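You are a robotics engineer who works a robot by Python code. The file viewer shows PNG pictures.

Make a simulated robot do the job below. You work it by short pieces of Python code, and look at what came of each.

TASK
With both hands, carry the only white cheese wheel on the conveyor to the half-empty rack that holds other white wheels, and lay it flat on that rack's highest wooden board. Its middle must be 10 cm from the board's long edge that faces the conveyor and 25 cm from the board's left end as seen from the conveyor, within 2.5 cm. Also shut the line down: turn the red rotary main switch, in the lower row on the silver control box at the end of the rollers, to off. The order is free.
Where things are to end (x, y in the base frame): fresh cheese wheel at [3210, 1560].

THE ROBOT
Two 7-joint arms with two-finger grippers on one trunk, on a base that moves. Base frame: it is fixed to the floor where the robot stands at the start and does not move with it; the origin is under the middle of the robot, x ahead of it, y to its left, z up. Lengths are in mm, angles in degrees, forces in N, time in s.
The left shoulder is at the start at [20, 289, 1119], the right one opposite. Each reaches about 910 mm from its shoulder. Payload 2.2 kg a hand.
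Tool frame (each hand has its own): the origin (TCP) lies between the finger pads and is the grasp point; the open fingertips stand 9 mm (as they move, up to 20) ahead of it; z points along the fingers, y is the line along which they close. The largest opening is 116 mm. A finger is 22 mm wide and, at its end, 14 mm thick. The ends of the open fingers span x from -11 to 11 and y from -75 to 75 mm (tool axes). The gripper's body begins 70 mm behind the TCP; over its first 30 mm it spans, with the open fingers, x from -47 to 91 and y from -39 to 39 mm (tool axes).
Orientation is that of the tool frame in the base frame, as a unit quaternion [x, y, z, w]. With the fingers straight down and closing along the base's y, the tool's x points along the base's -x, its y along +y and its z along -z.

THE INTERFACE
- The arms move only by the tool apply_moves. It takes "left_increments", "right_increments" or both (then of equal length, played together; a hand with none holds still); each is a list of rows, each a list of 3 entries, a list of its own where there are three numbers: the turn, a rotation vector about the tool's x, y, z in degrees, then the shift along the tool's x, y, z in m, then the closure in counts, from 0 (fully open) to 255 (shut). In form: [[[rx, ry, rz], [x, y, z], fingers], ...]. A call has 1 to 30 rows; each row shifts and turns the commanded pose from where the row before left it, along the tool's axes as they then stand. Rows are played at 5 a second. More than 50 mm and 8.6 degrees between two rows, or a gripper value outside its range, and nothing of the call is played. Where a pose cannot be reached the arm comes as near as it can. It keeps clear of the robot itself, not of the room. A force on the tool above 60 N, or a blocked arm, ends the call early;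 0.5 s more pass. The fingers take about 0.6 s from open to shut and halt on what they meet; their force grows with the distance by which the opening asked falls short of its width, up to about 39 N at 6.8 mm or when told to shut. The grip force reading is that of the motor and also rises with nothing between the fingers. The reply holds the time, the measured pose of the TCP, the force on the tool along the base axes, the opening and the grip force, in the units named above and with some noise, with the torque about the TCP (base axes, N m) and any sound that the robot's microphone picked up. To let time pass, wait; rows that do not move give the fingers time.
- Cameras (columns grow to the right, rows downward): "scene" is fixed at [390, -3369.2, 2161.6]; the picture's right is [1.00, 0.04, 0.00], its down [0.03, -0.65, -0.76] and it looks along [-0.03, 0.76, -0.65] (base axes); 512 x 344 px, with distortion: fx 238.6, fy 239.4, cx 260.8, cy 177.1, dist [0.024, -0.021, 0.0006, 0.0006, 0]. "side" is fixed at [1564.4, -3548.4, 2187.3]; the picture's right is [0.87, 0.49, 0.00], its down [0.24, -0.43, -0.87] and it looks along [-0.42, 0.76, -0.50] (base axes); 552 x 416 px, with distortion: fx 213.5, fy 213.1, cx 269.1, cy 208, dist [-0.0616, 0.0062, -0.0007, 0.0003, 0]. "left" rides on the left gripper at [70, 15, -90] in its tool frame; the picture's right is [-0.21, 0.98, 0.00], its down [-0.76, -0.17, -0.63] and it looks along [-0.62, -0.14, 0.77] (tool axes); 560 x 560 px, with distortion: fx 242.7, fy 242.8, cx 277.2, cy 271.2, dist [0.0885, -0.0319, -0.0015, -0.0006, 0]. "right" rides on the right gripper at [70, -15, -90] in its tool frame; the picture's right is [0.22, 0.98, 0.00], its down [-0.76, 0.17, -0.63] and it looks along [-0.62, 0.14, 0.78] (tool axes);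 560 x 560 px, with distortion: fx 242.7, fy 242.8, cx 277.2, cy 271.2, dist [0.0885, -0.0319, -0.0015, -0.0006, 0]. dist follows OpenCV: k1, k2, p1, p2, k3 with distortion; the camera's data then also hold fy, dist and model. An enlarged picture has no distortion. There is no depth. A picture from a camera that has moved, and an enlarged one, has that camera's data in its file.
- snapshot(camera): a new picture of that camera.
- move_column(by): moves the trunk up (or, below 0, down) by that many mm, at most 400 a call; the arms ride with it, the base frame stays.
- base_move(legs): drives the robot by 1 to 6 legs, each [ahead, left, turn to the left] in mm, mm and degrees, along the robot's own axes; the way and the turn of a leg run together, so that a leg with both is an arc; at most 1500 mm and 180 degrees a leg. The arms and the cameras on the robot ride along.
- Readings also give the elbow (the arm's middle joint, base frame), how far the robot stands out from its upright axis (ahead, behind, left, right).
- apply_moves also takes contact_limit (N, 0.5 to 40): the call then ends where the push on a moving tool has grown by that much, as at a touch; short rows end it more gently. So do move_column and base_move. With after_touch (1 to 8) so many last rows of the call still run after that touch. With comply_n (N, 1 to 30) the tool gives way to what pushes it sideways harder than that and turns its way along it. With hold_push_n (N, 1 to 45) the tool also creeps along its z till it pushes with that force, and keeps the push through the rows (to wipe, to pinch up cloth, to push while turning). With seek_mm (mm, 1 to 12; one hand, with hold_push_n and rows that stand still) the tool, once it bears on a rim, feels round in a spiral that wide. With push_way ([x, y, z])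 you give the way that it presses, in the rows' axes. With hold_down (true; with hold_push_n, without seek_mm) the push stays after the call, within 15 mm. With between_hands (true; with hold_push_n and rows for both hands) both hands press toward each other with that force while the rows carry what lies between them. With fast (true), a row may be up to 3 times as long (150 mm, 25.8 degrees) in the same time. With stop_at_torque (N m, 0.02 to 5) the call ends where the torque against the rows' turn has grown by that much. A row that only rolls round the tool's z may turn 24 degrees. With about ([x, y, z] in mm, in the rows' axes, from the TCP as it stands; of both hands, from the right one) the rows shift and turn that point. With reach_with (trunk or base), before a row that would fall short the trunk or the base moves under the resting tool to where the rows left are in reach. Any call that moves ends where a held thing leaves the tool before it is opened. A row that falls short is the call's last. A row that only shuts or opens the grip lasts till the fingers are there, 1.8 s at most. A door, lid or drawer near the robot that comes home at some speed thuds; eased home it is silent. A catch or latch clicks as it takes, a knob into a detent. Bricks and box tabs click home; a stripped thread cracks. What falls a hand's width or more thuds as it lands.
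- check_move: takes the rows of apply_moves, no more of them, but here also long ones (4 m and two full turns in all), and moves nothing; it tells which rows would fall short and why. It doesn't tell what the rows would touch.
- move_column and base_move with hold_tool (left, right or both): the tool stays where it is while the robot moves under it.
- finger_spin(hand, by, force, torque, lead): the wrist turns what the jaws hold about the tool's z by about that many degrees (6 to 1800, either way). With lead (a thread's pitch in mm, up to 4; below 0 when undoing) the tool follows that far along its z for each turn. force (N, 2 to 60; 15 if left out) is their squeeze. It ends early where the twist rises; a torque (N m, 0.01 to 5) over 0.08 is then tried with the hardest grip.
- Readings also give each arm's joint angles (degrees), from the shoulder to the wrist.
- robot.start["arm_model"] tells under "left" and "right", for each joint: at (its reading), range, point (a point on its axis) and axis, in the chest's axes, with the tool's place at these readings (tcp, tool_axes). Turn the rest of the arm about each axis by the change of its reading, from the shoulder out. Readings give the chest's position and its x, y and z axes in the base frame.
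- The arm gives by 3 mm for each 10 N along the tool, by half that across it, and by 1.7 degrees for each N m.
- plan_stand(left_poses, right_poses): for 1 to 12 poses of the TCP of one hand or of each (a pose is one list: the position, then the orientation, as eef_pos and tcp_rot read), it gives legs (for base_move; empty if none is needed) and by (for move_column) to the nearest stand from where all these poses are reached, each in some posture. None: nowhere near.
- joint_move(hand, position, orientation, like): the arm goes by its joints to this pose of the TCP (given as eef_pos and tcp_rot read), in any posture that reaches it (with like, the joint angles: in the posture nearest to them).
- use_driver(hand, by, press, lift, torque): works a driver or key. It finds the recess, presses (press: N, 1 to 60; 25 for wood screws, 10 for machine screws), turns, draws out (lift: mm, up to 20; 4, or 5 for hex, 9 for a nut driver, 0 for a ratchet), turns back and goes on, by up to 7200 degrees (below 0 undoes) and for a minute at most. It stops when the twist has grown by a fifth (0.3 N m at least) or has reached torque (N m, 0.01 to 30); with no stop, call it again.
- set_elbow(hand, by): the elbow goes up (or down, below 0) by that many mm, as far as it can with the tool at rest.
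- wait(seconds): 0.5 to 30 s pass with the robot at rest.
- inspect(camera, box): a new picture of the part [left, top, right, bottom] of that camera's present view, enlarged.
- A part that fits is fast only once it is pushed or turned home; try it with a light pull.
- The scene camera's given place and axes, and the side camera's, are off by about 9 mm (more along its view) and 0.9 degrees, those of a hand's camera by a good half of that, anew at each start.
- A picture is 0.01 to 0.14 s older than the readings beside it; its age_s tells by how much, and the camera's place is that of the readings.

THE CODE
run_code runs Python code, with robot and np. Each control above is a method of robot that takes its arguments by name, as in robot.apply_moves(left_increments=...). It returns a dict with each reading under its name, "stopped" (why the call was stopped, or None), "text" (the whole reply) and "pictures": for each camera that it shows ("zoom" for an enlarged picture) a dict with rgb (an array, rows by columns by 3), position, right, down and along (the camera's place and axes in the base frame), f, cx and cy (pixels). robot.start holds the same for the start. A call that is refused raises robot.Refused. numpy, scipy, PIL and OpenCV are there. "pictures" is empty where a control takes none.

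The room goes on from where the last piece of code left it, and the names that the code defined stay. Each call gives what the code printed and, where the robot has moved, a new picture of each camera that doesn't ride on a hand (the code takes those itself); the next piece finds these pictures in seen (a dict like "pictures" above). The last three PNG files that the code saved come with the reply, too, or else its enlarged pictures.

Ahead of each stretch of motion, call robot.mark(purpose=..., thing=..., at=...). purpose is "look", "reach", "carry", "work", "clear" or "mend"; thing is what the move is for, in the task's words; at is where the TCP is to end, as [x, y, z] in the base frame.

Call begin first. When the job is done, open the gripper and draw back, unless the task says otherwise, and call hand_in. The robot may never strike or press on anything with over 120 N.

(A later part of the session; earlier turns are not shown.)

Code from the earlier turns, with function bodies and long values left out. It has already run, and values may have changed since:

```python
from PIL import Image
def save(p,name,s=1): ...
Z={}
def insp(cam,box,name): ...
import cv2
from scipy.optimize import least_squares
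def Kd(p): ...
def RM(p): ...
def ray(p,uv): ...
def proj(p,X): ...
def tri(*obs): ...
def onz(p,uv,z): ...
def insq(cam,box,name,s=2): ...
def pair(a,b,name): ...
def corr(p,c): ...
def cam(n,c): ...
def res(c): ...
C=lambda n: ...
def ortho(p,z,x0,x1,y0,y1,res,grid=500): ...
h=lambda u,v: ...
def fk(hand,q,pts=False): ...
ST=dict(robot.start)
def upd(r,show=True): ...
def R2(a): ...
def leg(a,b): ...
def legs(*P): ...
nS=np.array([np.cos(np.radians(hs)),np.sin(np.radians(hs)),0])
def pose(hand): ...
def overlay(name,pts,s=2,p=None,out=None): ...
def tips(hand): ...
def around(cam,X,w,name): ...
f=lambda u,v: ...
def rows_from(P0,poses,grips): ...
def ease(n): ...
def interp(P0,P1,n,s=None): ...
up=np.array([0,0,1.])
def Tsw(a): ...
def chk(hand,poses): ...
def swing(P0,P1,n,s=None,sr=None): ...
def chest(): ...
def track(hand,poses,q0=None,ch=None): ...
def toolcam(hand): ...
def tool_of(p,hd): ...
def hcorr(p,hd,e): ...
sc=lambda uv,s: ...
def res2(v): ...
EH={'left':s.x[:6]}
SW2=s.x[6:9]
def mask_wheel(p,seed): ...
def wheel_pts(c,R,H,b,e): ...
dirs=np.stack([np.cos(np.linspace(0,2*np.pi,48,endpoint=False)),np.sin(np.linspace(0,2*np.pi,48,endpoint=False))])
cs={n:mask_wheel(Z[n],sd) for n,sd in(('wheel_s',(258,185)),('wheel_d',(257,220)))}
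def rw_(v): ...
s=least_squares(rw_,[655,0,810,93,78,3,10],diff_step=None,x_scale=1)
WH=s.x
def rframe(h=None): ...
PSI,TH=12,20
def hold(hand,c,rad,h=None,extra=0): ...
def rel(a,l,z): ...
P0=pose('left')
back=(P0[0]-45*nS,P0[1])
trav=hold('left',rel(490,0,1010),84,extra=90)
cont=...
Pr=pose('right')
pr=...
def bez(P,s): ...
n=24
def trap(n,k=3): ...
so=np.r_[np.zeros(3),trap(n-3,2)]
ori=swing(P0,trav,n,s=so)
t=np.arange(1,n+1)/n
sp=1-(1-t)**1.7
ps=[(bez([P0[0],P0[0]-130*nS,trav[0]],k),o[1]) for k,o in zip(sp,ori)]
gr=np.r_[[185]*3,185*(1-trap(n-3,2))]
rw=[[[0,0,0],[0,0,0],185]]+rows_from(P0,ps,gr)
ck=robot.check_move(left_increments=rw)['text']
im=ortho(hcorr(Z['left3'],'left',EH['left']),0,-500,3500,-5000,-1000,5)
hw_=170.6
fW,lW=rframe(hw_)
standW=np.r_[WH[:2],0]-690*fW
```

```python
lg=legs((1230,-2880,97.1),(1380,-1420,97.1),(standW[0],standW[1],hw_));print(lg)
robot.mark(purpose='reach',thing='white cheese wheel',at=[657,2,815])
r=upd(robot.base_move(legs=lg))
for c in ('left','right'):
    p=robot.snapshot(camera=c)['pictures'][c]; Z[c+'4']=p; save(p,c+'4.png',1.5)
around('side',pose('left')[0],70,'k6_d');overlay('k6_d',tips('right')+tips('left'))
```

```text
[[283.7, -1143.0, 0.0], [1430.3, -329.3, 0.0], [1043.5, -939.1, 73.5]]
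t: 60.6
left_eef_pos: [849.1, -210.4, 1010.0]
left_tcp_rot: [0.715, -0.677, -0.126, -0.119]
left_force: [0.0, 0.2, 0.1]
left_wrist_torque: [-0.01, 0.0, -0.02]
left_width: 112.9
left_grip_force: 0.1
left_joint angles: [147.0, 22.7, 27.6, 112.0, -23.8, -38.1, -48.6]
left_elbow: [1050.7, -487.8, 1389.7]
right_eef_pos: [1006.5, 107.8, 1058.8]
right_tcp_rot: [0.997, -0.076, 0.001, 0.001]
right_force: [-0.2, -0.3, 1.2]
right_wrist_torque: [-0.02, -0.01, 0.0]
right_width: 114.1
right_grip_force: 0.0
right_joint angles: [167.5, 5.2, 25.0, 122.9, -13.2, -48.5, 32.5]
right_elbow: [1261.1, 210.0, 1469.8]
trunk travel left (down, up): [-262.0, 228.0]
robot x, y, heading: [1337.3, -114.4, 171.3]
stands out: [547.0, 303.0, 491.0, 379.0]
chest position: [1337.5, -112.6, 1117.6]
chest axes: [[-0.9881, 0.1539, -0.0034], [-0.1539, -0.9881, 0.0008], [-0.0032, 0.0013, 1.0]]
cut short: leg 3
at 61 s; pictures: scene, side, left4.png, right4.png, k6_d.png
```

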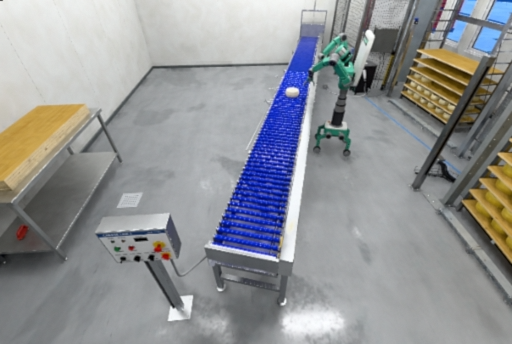

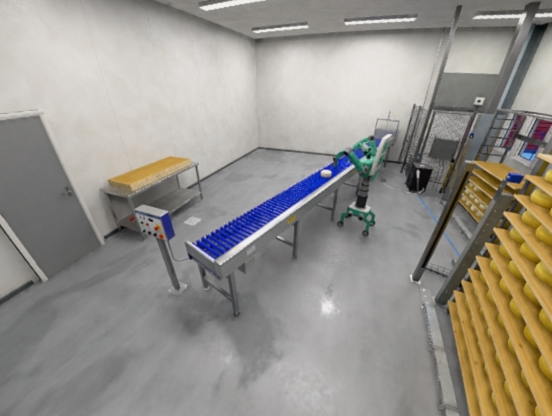

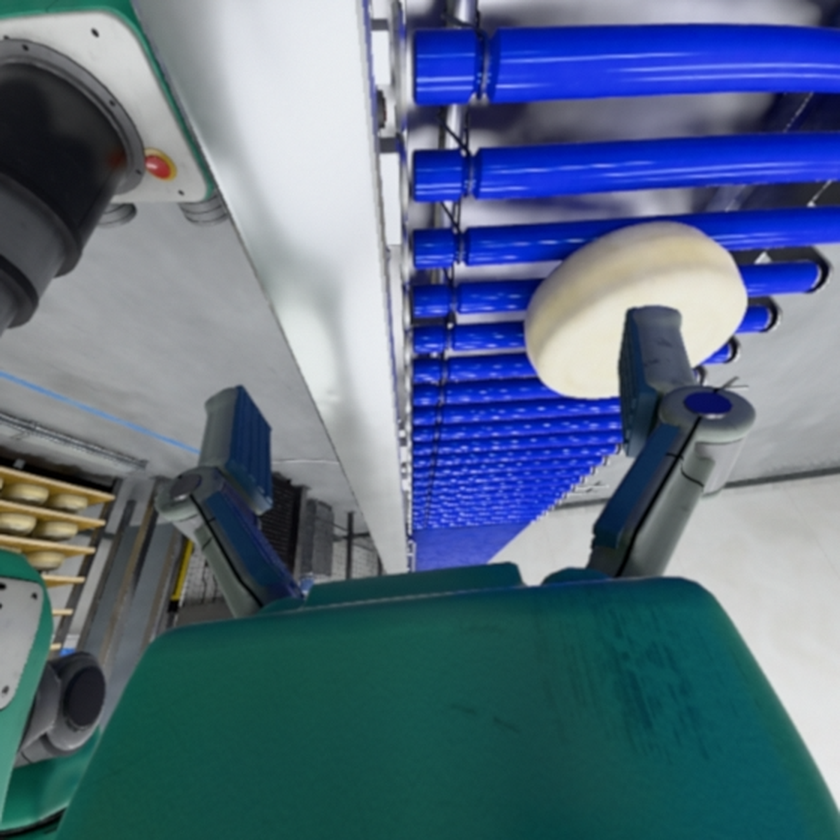

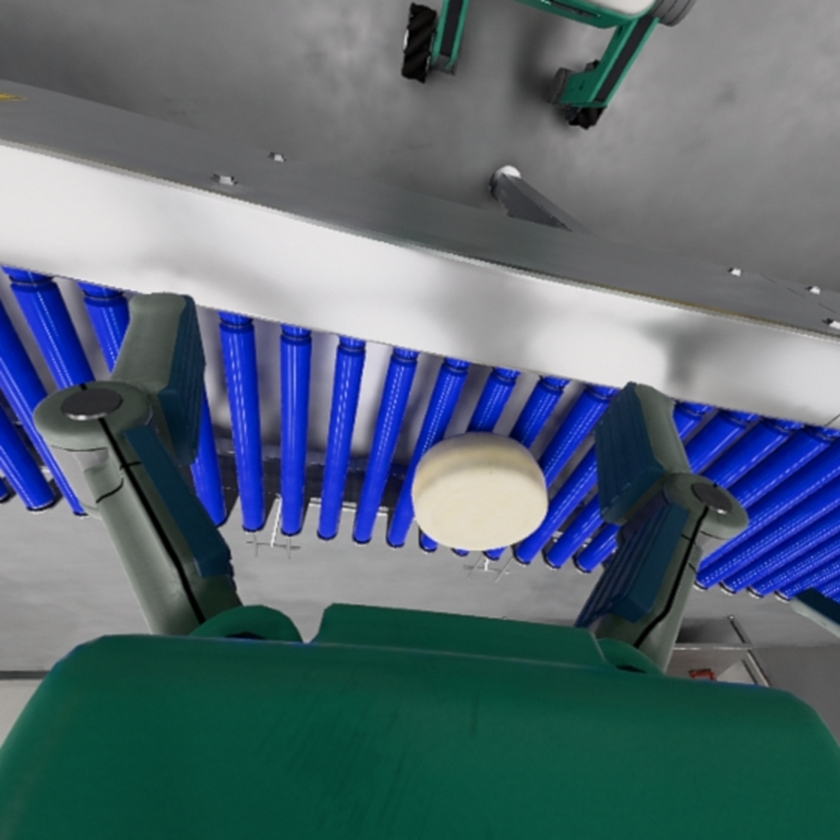

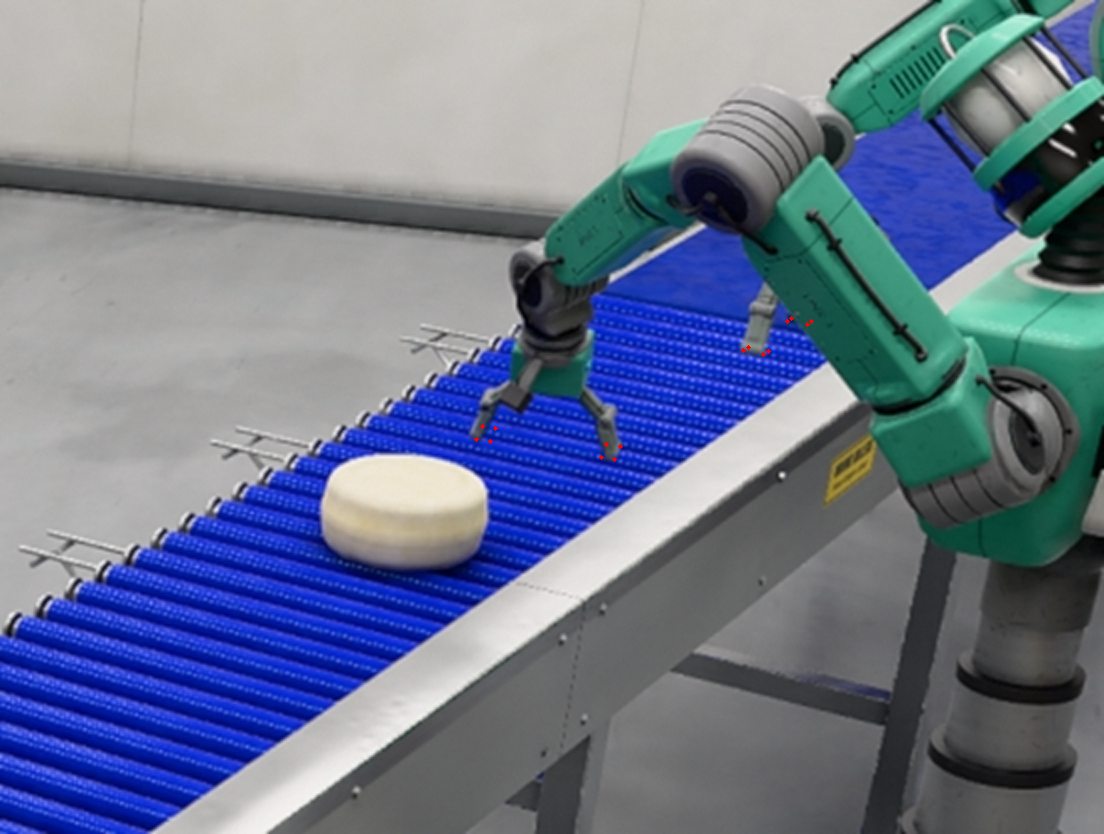

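```python
insq('left',[110,180,500,360],'padL');insq('right',[60,180,450,360],'padR')
EH['right']=np.zeros(6)
def sil(p,v):
    uv=proj(p,wheel_pts(v[:3],*v[3:7])).astype(np.float32);return cv2.convexHull(uv)[:,0]
ims=[]
for n,hd in(('left0','left'),('right0','right'),('left4','left'),('right4','right')):
    p=hcorr(Z[n],hd,EH[hd]);hl=sil(p,WH);c=hl.mean(0).astype(int)
    im=cv2.resize(np.asarray(p['rgb']).astype(np.uint8),None,fx=3,fy=3,interpolation=cv2.INTER_CUBIC)
    cv2.polylines(im,[((hl+.5)*3-.5).round().astype(np.int32)],True,(255,0,0),1)
    ims.append(im[(c[1]-85)*3:(c[1]+85)*3,(c[0]-95)*3:(c[0]+95)*3])
Image.fromarray(np.vstack([np.hstack(ims[:2]),np.hstack(ims[2:])])).save('w4.png')
```

```text
at 61 s; pictures: padL.png, padR.png, w4.png
```

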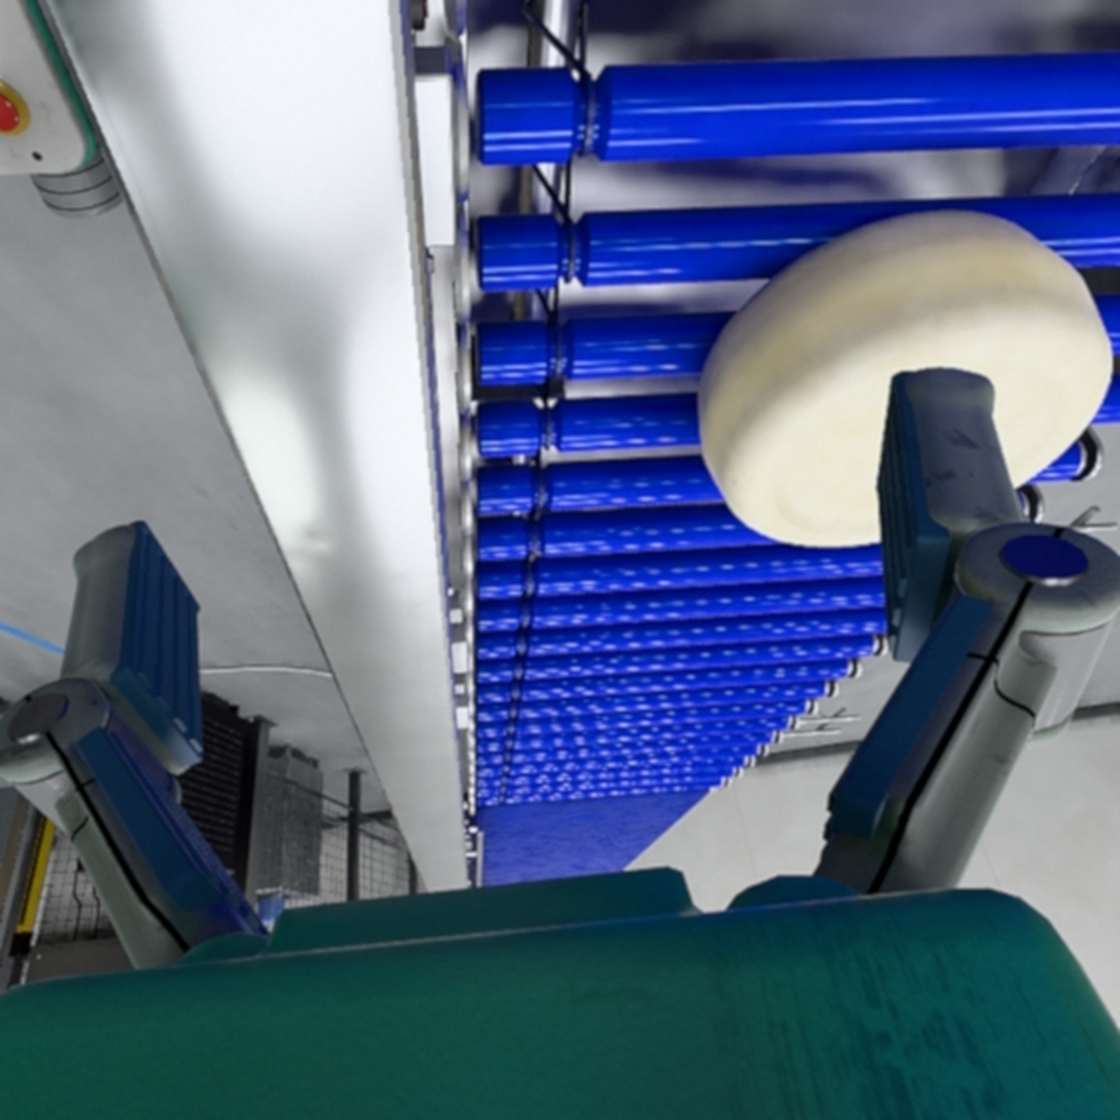

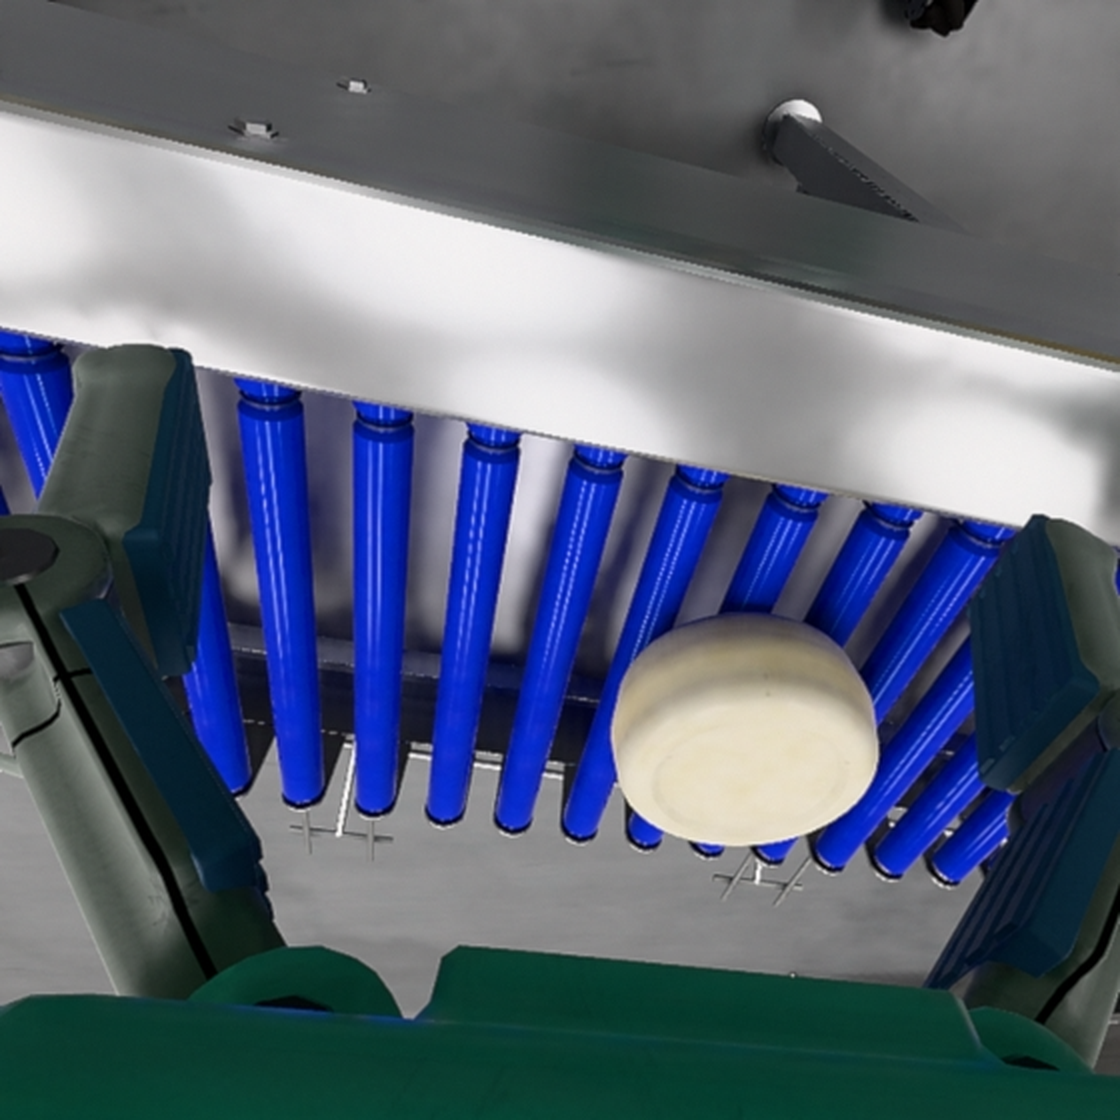

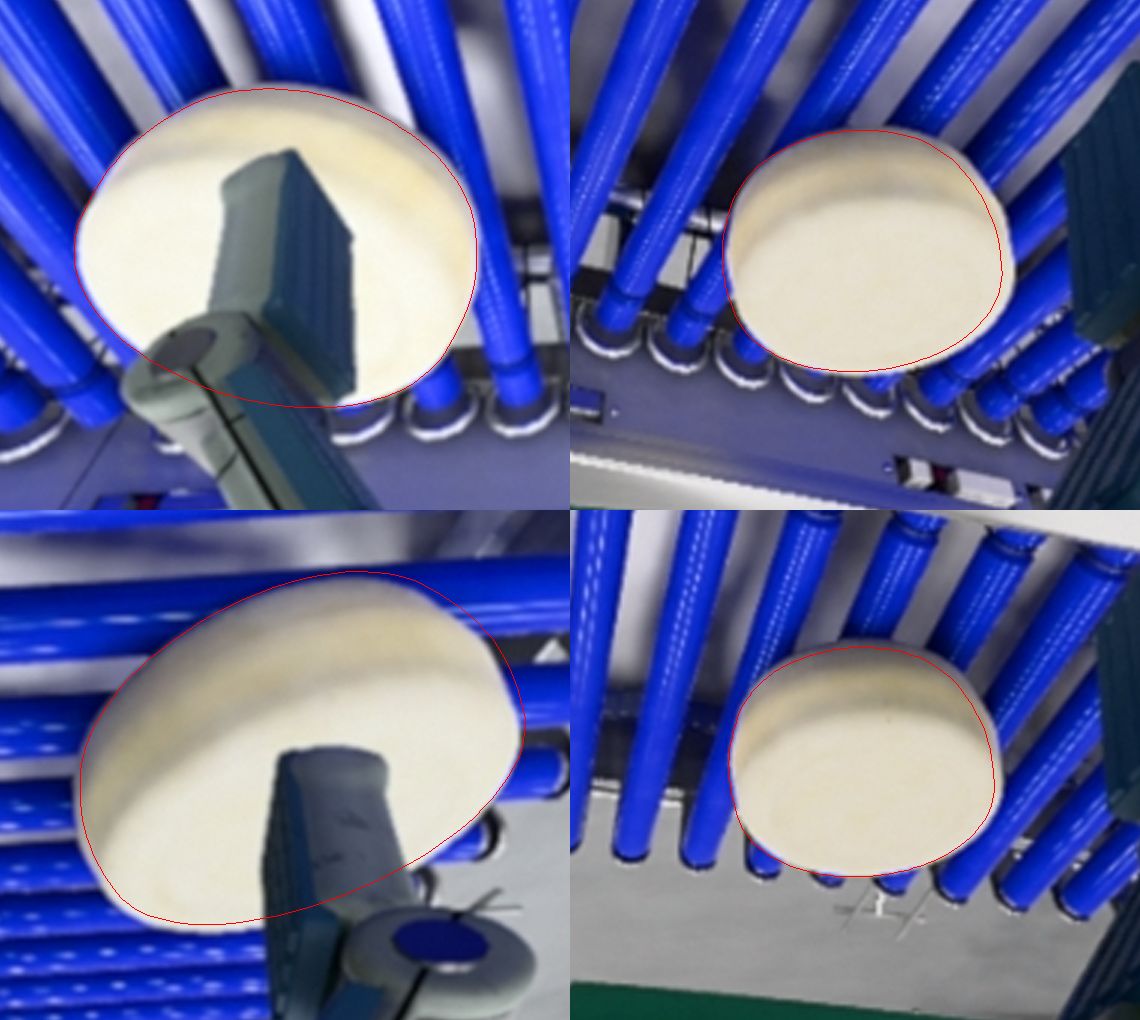

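```python
from scipy.ndimage import map_coordinates
def padpts(n,hd,obs,e):
    p=hcorr(Z[n],hd,e);X,T=tool_of(Z[n],hd);out=[]
    for x,uv in obs:
        o,v=ray(p,sc(uv,2));o=T.T@(o-X);v=T.T@v;out.append(o+v*(x-o[0])/v[0])
    return np.array(out)
oL=[(11,(145,521)),(-11,(199,606)),(-11,(202,757)),(11,(891,377)),(-11,(877,486)),(11,(917,538))]
oR=[(11,(1031,516)),(-11,(969,598)),(-11,(981,780)),(11,(191,354)),(-11,(212,478)),(11,(158,529))]
PL=padpts('padL','left',oL,EH['left']);print(PL);print(padpts('padR','right',oR,EH['right']))
def edges(p,v,rng=7):
    im=np.asarray(p['rgb']).astype(float);g=im[...,0];hl=sil(p,v).astype(float);c=hl.mean(0);out=[]
    for a,b in zip(hl,np.roll(hl,-1,0)):
        m=(a+b)/2;t=b-a;nn=np.array([t[1],-t[0]])/np.linalg.norm(t);nn*=np.sign(nn@(m-c))
        ss=np.arange(-rng,rng+.01,.25);pts=m+ss[:,None]*nn;pr=map_coordinates(g,pts.T[::-1],order=1,mode='nearest')
        d=pr[:-6]-pr[6:];i=d.argmax();q=pts[i+3]
        ci=[map_coordinates(im[...,k],(q-3*nn)[::-1,None],order=1,mode='nearest')[0] for k in range(3)];co=[map_coordinates(im[...,k],(q+3*nn)[::-1,None],order=1,mode='nearest')[0] for k in range(3)]
        if ci[0]>100 and co[2]-co[0]>60 and co[0]<40: out.append(q)
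    return np.array(out)
views=(('left0','left'),('right0','right'),('left4','left'),('right4','right'))
E={n:edges(hcorr(Z[n],hd,EH[hd]),WH) for n,hd in views};print({n:len(e) for n,e in E.items()})
d2=np.stack([np.cos(np.linspace(0,2*np.pi,120,endpoint=False)),np.sin(np.linspace(0,2*np.pi,120,endpoint=False))])
def sdist(p,P,pts): return (pts@d2-(proj(p,P)@d2).max(0)).max(1)
def rr(v):
    P=wheel_pts(v[:3],*v[3:7]);e={'left':v[7:13],'right':v[13:19]};r=[]
    for n,hd in views: r+=list(sdist(hcorr(Z[n],hd,e[hd]),P,E[n])/2)
    X,T=tool_of(Z['padR'],'right');p=hcorr(Z['padR'],'right',e['right'])
    for Pm,(x,uv) in zip(PL*[1,-1.01,1],oR): r+=list((proj(p,X+T@Pm)[0]-sc(uv,2))/2)
    r+=list((v[7:13]-EH['left'])/[.15,.25,.15,1.1,.5,1.4])+list(v[13:19]/[.35,.35,.35,3,3,3])+list((v[:7]-WH)/[4,8,5,1,2,1,2])
    return np.array(r)
s=least_squares(rr,np.r_[WH,EH['left'],np.zeros(6)],loss='soft_l1');print(s.x,s.fun.std())
WH2=s.x[:7];EH2={'left':s.x[7:13],'right':s.x[13:19]}
```

```text
[[ 11.   -63.6    9.93]
 [-11.   -64.54  10.91]
 [-11.   -51.47 -27.  ]
 [ 11.    62.88   8.74]
 [-11.    63.97  10.73]
 [ 11.    50.57 -28.32]]
[[ 11.    74.84  18.02]
 [-11.    75.52  19.75]
 [-11.    59.   -25.46]
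 [ 11.   -69.71  17.32]
 [-11.   -68.81  15.96]
 [ 11.   -55.42 -23.89]]
{'left0': 41, 'right0': 59, 'left4': 67, 'right4': 58}
[658.52   3.36 822.34  92.16  77.56   4.06  10.52   0.28  -0.13  -0.     2.38  -2.02  -6.08   0.06  -0.02   0.13  -7.04  -0.27   3.8 ] 0.4397861784803207
at 61 s; pictures: none, as the robot has not moved
```

```python
EH=EH2;WH=WH2;TH=24
def wheel_r(z,v=WH):
    R,H,b,e=v[3:7];z=np.abs(z);a=H/2-e
    return np.where(z<=a,R-b*(z/a)**2,np.where(z<=H/2,R-b-e+np.sqrt(np.maximum(0,e*e-(z-a)**2)),-1e3))
FING=np.array([[sx*11,sy*(y+d),z] for sx in(-1,1) for sy in(-1,1) for d in(0,13) for y,z in list(zip(np.linspace(62,50,14),np.linspace(10,-28,14)))+list(zip(np.linspace(50,22,8),np.linspace(-34,-70,8)))])
def gap(P,c):
    Q=P[0]+FING@P[1].T-c;g_=np.hypot(Q[:,0],Q[:,1])-wheel_r(Q[:,2]);i=g_.argmin();return round(float(g_[i]),1),round(float(Q[i,2]),1)
cW=WH[:3].copy();cG=cW-[0,0,8]
for rad in(78,80,82,84): print(rad,gap(hold('left',cG,rad),cW),gap(hold('right',cG,rad),cW))
RAD=82
n=18;s_=trap(n,4);paths={}
for hd in('left','right'):
    A=pose(hd);B=hold(hd,cG,RAD,extra=9);M=hold(hd,cG+[0,0,45],RAD,extra=50)[0];M0=hold(hd,cG+[0,0,175],RAD,extra=70)[0]-40*rframe()[0]
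    ori=swing(A,B,n,s=np.r_[trap(n-4,2),np.ones(4)])
    paths[hd]=[(bez([A[0],M0,M,B[0]],k),o[1]) for k,o in zip(s_,ori)]
    print(hd,[gap(P,cW)[0] for P in paths[hd]][-9:])
    print([(round(float(((P[0]+FING@P[1].T-cW)@-fW).max())),round(float((P[0]+FING@P[1].T)[:,2].min()))) for P in paths[hd]])
RW={hd+'_increments':rows_from(pose(hd),paths[hd],[0]*n) for hd in paths}
print({k:(max(np.linalg.norm(x[0]) for x in v),max(np.linalg.norm(x[1]) for x in v)) for k,v in RW.items()})
ext={hd+'_increments':rows_from(pose(hd),paths[hd]+[hold(hd,cG,RAD-10),hold(hd,cG+[0,0,240],RAD-10),hold(hd,cG+[0,0,190]+30*rframe()[0],RAD-10)],[0]*(n+3)) for hd in paths}
print(robot.check_move(**ext)['text'])
```

```text
78 (-2.4, -10.0) (-2.4, -10.0)
80 (-0.9, -10.0) (-0.9, -10.0)
82 (0.6, -10.0) (0.6, -10.0)
84 (2.1, -10.0) (2.1, -10.0)
left [1133.3, 1128.7, 55.3, 29.7, 19.0, 12.7, 9.1, 7.0, 6.1]
[(291, 996), (277, 994), (258, 989), (235, 982), (208, 970), (185, 957), (165, 941), (148, 925), (134, 908), (122, 890), (112, 873), (105, 856), (99, 839), (96, 825), (94, 814), (93, 807), (93, 803), (93, 801)]
right [1133.6, 1127.0, 58.0, 28.6, 19.2, 12.8, 9.1, 7.0, 6.1]
[(329, 1045), (313, 1037), (290, 1025), (260, 1008), (225, 988), (196, 967), (172, 946), (152, 926), (135, 906), (122, 887), (112, 870), (104, 854), (98, 839), (93, 825), (92, 814), (91, 807), (91, 803), (91, 801)]
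{'left_increments': (np.float64(0.33659729648349823), np.float64(0.02924649238797706)), 'right_increments': (np.float64(6.8024194460500595), np.float64(0.045715828013938455))}
every row is in reach
at 61 s; pictures: scene, side
```

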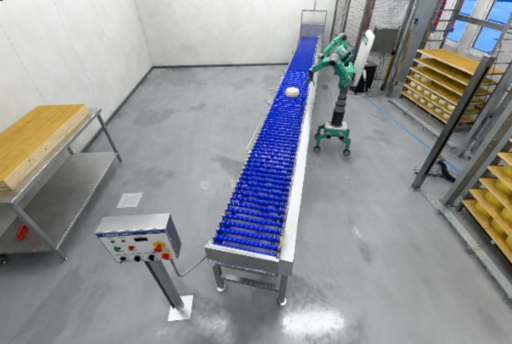

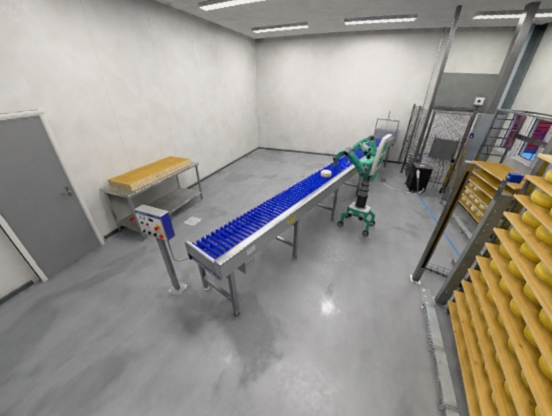

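```python
robot.mark(purpose='reach',thing='white cheese wheel',at=hold('right',cG,RAD)[0].round().tolist())
r=upd(robot.apply_moves(**RW))
for hd in paths: print(hd,pose(hd)[0]-paths[hd][-1][0],gap(pose(hd),cW))
def hands(tag,s=1):
    ims=[]
    for c in ('left','right'):
        p=robot.snapshot(camera=c)['pictures'][c]; Z[c+tag]=p; ims.append(np.asarray(p['rgb']).astype(np.uint8)[::-1,::-1])
    save({'rgb':np.hstack(ims)},'hands'+tag+'.png',s)
hands('5',1.25)
around('side',cW,40,'k7_d');around('scene',cW,50,'k7_s');
```

```text
t: 65.2
left_eef_pos: [660.4, -88.0, 815.0]
left_tcp_rot: [0.711, -0.672, -0.151, -0.143]
left_force: [0.2, 0.2, 0.0]
left_wrist_torque: [0.01, 0.0, -0.01]
left_width: 112.9
left_grip_force: 0.0
left_joint angles: [100.7, 4.1, 37.0, 53.1, -19.7, -45.0, -62.8]
left_elbow: [917.5, -348.7, 1160.8]
right_eef_pos: [690.5, 90.8, 816.0]
right_tcp_rot: [0.806, 0.554, -0.171, 0.118]
right_force: [0.7, -0.3, -0.8]
right_wrist_torque: [0.0, -0.01, -0.02]
right_width: 114.1
right_grip_force: 0.1
right_joint angles: [98.3, 10.5, 47.2, 55.7, -34.2, -47.0, -57.5]
right_elbow: [1016.6, 272.8, 1150.7]
left joints allow a turn about the tool's z of: [120.0, -270.0]
right joints allow a turn about the tool's z of: [270.0, -120.0]
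trunk travel left (down, up): [-262.0, 228.0]
robot x, y, heading: [1337.5, -114.6, 171.3]
stands out: [751.0, 303.0, 376.0, 417.0]
chest position: [1333.5, -113.5, 1117.7]
chest axes: [[-0.988, 0.1541, -0.0057], [-0.1541, -0.9881, 0.0002], [-0.0056, 0.001, 1.0]]
left [-1.48 -0.6   0.66] (5.6, -12.0)
right [1.64 1.84 1.66] (8.0, -11.0)
at 65 s; pictures: scene, side, hands5.png, k7_d.png, k7_s.png
```

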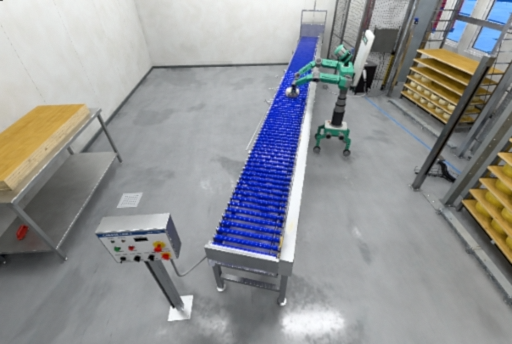

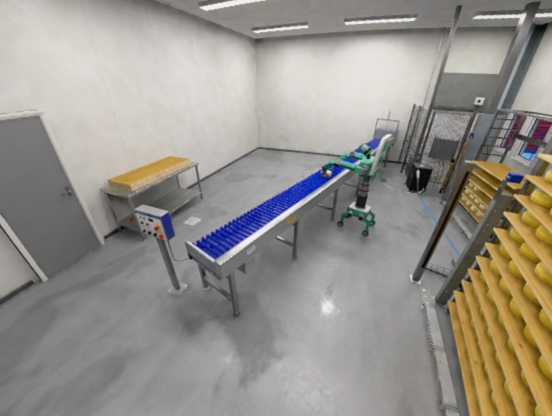

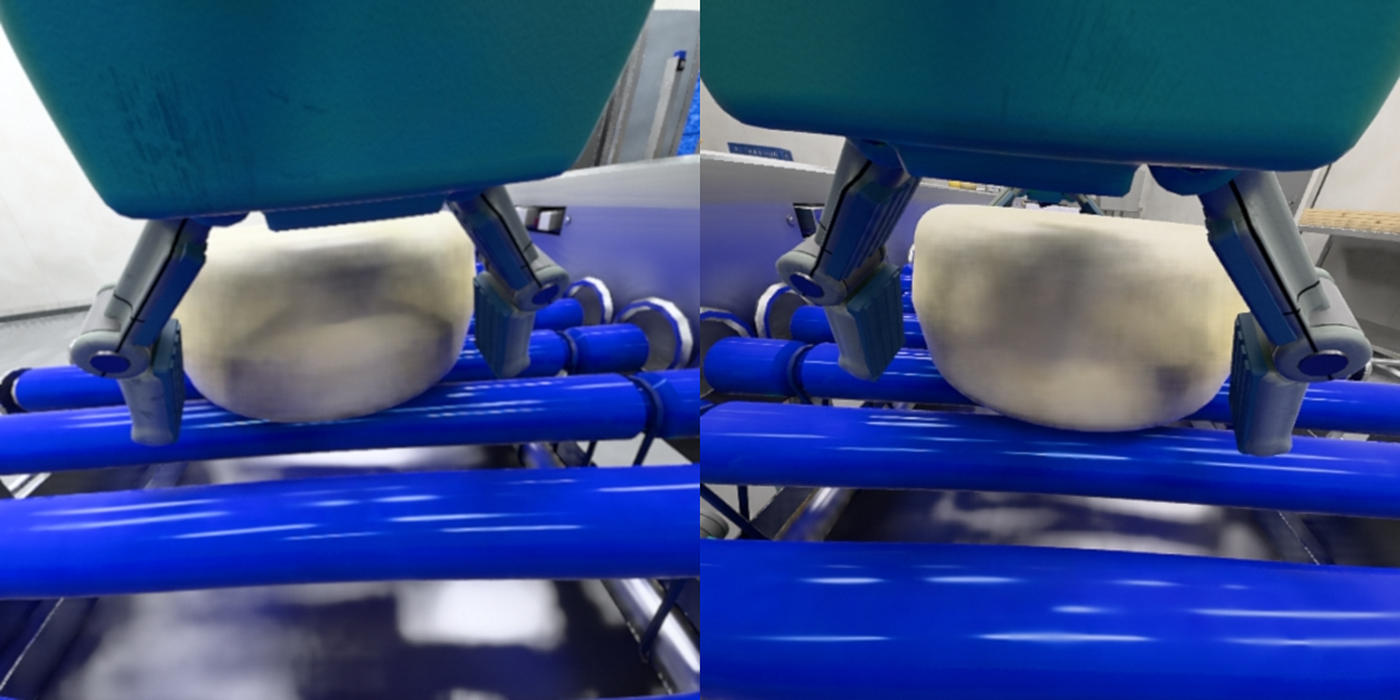

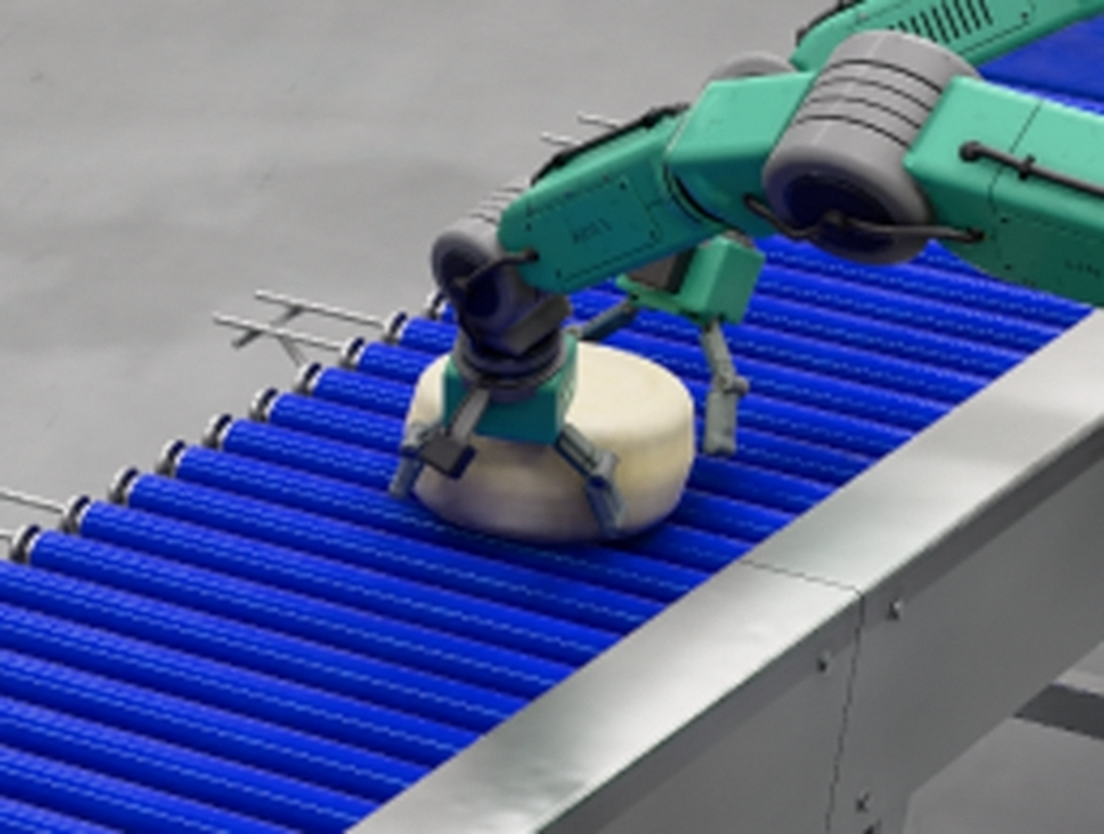

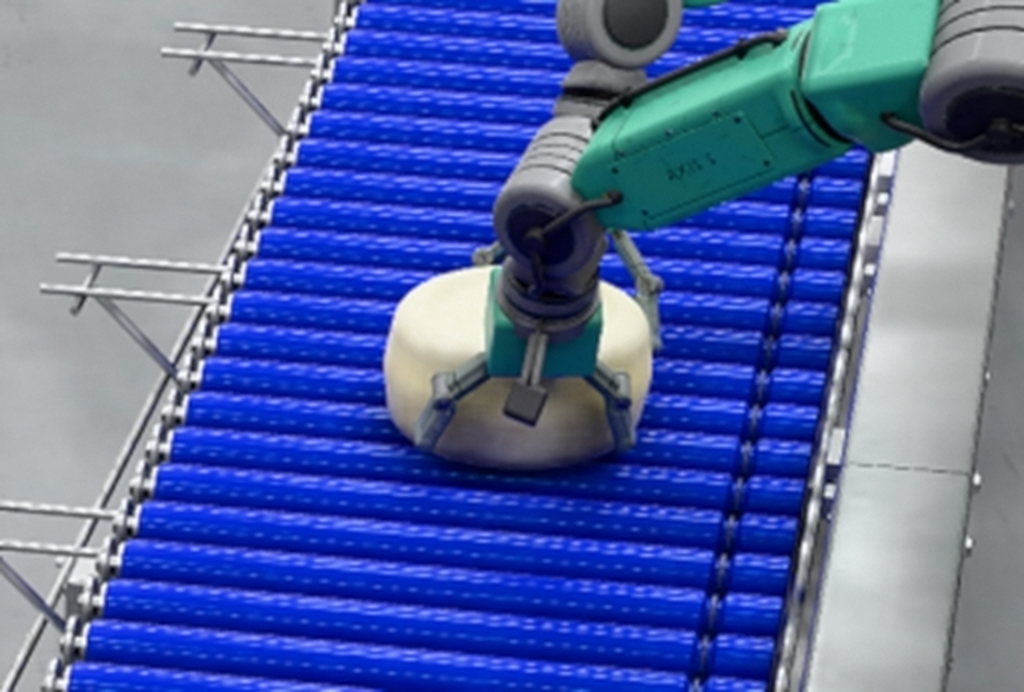

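```python
def fitc(n,hd,c0,rng=12):
    p=hcorr(Z[n],hd,EH[hd]);v=np.r_[c0,WH[3:]];e=edges(p,v,rng)
    s=least_squares(lambda c:np.r_[sdist(p,wheel_pts(c,*WH[3:]),e)/2,(c-c0)/4],c0,loss='soft_l1');return s.x,len(e),s.fun.std()
def showw(tag,cs):
    ims=[]
    for hd in('left','right'):
        p=hcorr(Z[hd+tag],hd,EH[hd]);hl=sil(p,np.r_[cs[hd],WH[3:]])
        im=cv2.resize(np.asarray(p['rgb']).astype(np.uint8),None,fx=2,fy=2,interpolation=cv2.INTER_CUBIC)
        cv2.polylines(im,[((hl+.5)*2-.5).round().astype(np.int32)],True,(255,0,0),1);ims.append(im[300:860][::-1,::-1])
    Image.fromarray(np.vstack(ims)).save('ww'+tag+'.png')
def gaps(P,c):
    Q=P[0]+FING@P[1].T-c;g_=np.hypot(Q[:,0],Q[:,1])-wheel_r(Q[:,2]);fr=Q@rframe()[0]>-15;return 'front %.1f rear %.1f'%(g_[fr].min(),g_[~fr].min())
cc={}
for hd in('left','right'):
    c,ne,sd=fitc(hd+'5',hd,cW);cc[hd]=c;d=c-pose(hd)[0];print(hd,c,ne,sd,gaps(pose(hd),c),'rel',d@rframe()[0],d@rframe()[1],d[2])
showw('5',cc)
```

```text
left [657.72   4.46 820.31] 42 1.4865631248244913 front 9.8 rear 6.7 rel 16.633622215924497 -90.98643743297612 5.308615614059704
right [658.63   3.82 826.5 ] 13 1.867710482191679 front 9.9 rear 8.2 rel 18.347091860488128 90.80390772889248 10.503907730544256
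at 65 s; pictures: ww5.png
```

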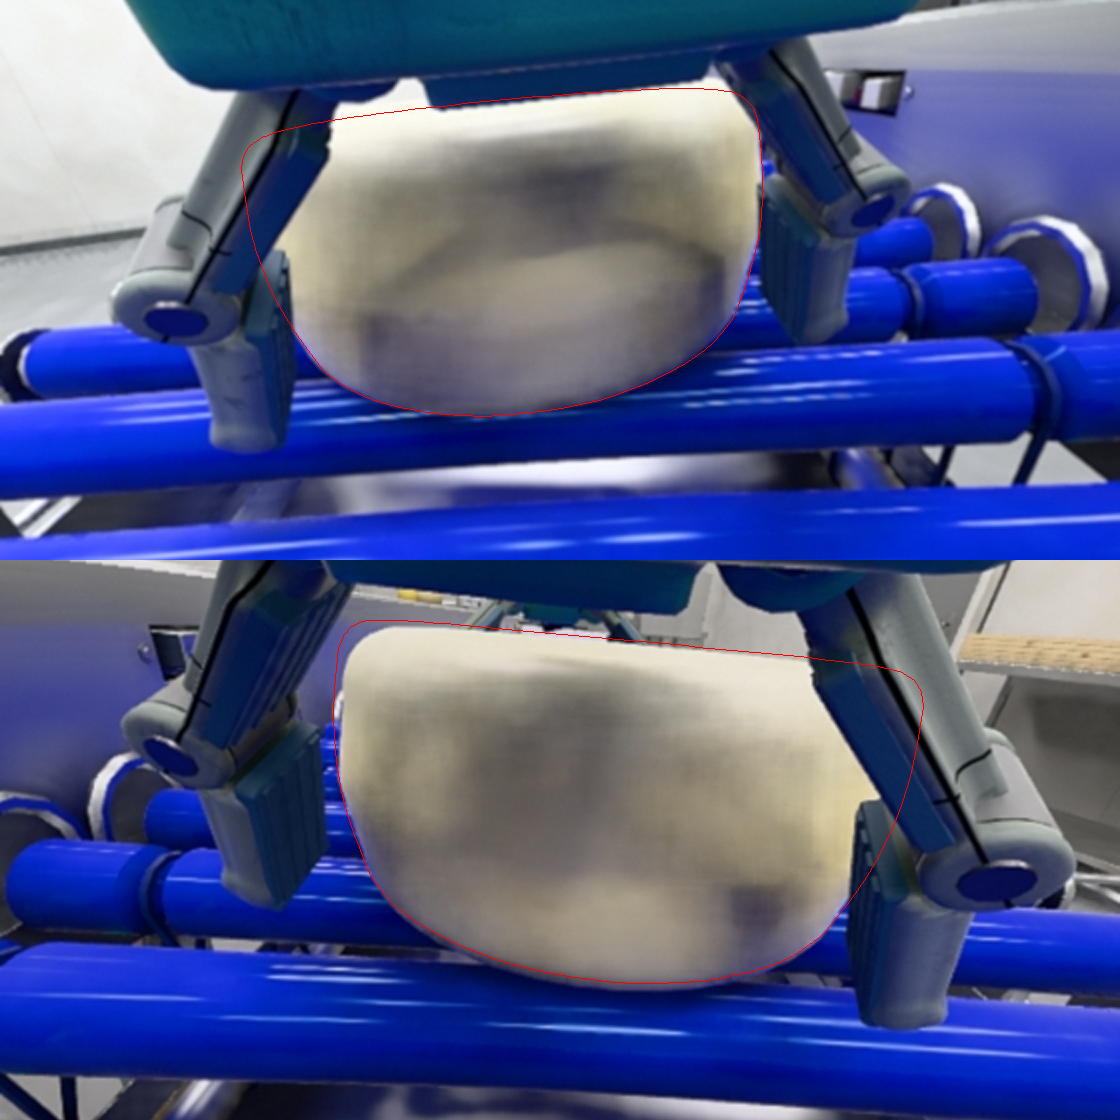

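```python
def about(c):
    X,T=pose('right');return (T.T@(np.array(c)-X)).round(1).tolist()
z0=[[[0,0,0],[0,0,0],0]]
r=upd(robot.apply_moves(left_increments=z0*8,right_increments=z0*8,hold_push_n=30,between_hands=True,about=about(cW)))
def rep():
    f_,l_=rframe();B=np.array([f_,l_,up]);L,R_=pose('left')[0],pose('right')[0]
    FL,FR=B@np.array(ST['left_force']),B@np.array(ST['right_force'])
    print('FL',FL,'FR',FR,'sum',FL+FR,'| L-R',B@(L-R_),'mid',(L+R_)/2,'mid rel',B@((L+R_)/2-np.r_[ST['robot x, y, heading'][:2],0]))
rep()
hands('6',1.25);around('side',cW,40,'k8_d');
```

```text
t: 67.0
left_eef_pos: [662.8, -74.2, 813.2]
left_tcp_rot: [0.713, -0.67, -0.149, -0.142]
left_force: [1.6, -30.7, 0.0]
left_mean force: [0.12, -15.53, -0.17]
left_wrist_torque: [0.33, -0.11, -0.05]
left_width: 114.7
left_grip_force: 6.4
left_joint angles: [100.1, 2.1, 36.9, 51.3, -19.5, -45.4, -61.5]
left_elbow: [918.0, -333.6, 1157.2]
right_eef_pos: [685.7, 75.3, 816.9]
right_tcp_rot: [0.812, 0.548, -0.168, 0.112]
right_force: [6.8, 28.2, -0.3]
right_mean force: [3.69, 14.83, 0.61]
right_wrist_torque: [0.04, -0.03, -0.36]
right_width: 114.7
right_grip_force: 0.8
right_joint angles: [98.1, 8.1, 46.5, 53.8, -33.9, -47.0, -55.4]
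right_elbow: [1010.6, 258.1, 1149.7]
left joints allow a turn about the tool's z of: [120.0, -260.0]
right joints allow a turn about the tool's z of: [260.0, -120.0]
trunk travel left (down, up): [-262.0, 228.0]
robot x, y, heading: [1337.6, -114.6, 171.3]
stands out: [753.0, 303.0, 363.0, 401.0]
chest position: [1333.5, -113.4, 1117.5]
chest axes: [[-0.988, 0.1541, -0.0051], [-0.1541, -0.9881, -0.0001], [-0.005, 0.0006, 1.0]]
FL [-6.23 30.1   0.  ] FR [ -2.46 -28.9   -0.3 ] sum [-8.68  1.2  -0.3 ] | L-R [  0.02 151.24  -3.7 ] mid [674.25   0.55 815.05] mid rel [673.14 -13.49 815.05]
at 67 s; pictures: scene, side, hands6.png, k8_d.png
```

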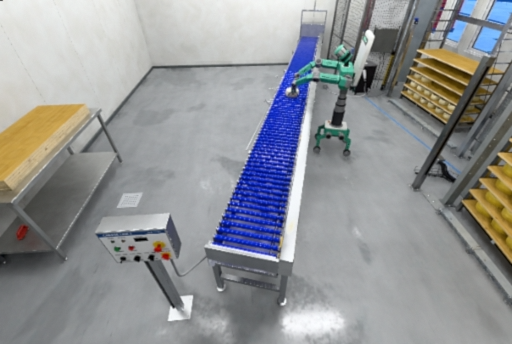

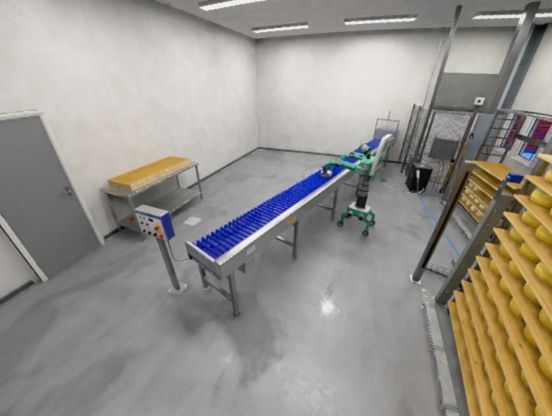

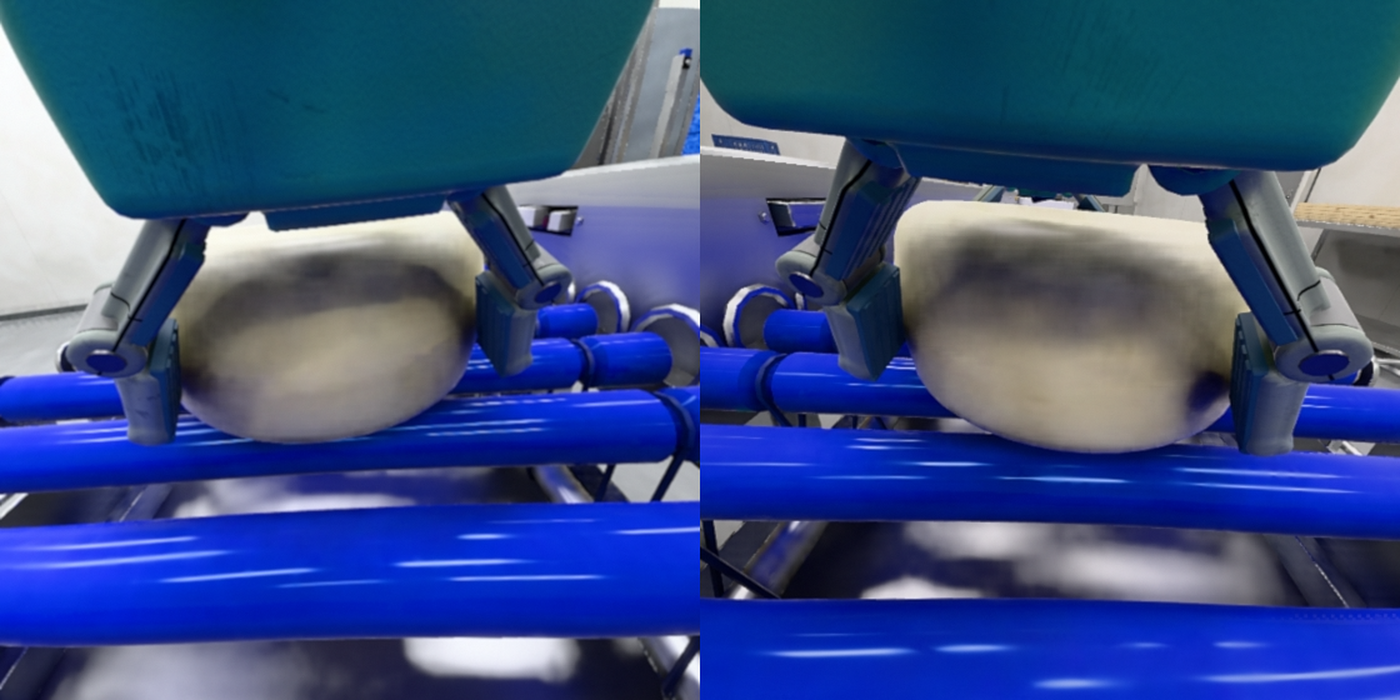

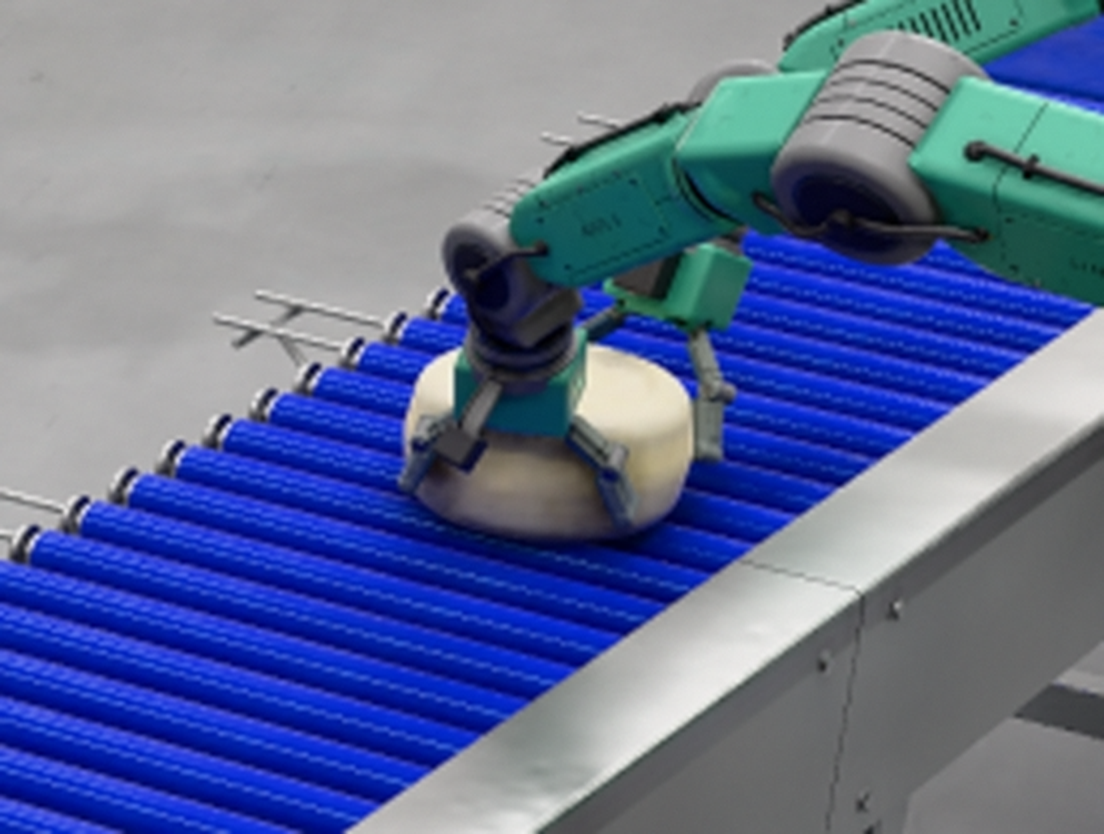

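```python
def both(path):
    path=np.array(path,float);d=np.diff(np.vstack([np.zeros(3),path]),axis=0)
    return {hd+'_increments':[[[0,0,0],(hold(hd,cW,RAD)[1].T@k/1000).round(6).tolist(),0] for k in d] for hd in('left','right')}
def centre():
    return (pose('left')[0]+pose('right')[0])/2+17*rframe()[0]+7*up
robot.mark(purpose='carry',thing='white cheese wheel',at=[3210,1560,1005])
r=upd(robot.apply_moves(**both([25*k*up for k in trap(6,2)]),hold_push_n=34,between_hands=True,about=about(centre())))
rep();hands('7',1.25);around('side',cW,40,'k9_d');
```

```text
t: 68.6
left_eef_pos: [660.9, -71.5, 835.8]
left_tcp_rot: [0.714, -0.671, -0.147, -0.139]
left_force: [-3.2, -34.0, -9.0]
left_wrist_torque: [0.12, -0.03, -0.05]
left_width: 114.7
left_grip_force: 6.3
left_joint angles: [103.0, 2.3, 36.7, 53.3, -19.4, -46.2, -60.3]
left_elbow: [920.4, -333.7, 1176.0]
right_eef_pos: [683.1, 75.8, 830.5]
right_tcp_rot: [0.815, 0.545, -0.16, 0.114]
right_force: [2.1, 33.5, -13.8]
right_wrist_torque: [0.09, -0.35, -0.38]
right_width: 114.7
right_grip_force: 0.9
right_joint angles: [100.3, 8.1, 46.1, 54.8, -33.4, -48.8, -54.3]
right_elbow: [1015.5, 255.3, 1161.0]
left joints allow a turn about the tool's z of: [120.0, -260.0]
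right joints allow a turn about the tool's z of: [260.0, -120.0]
trunk travel left (down, up): [-262.0, 228.0]
robot x, y, heading: [1337.4, -114.6, 171.3]
stands out: [755.0, 303.0, 364.0, 402.0]
chest position: [1330.4, -112.4, 1117.1]
chest axes: [[-0.988, 0.1541, -0.0091], [-0.1541, -0.9881, 0.0003], [-0.0089, 0.0017, 1.0]]
FL [-1.98 34.09 -9.  ] FR [  2.99 -33.43 -13.8 ] sum [  1.01   0.66 -22.8 ] | L-R [ -0.34 148.96   5.3 ] mid [672.     2.15 833.15] mid rel [675.4  -14.76 833.15]
at 69 s; pictures: scene, side, hands7.png, k9_d.png
```

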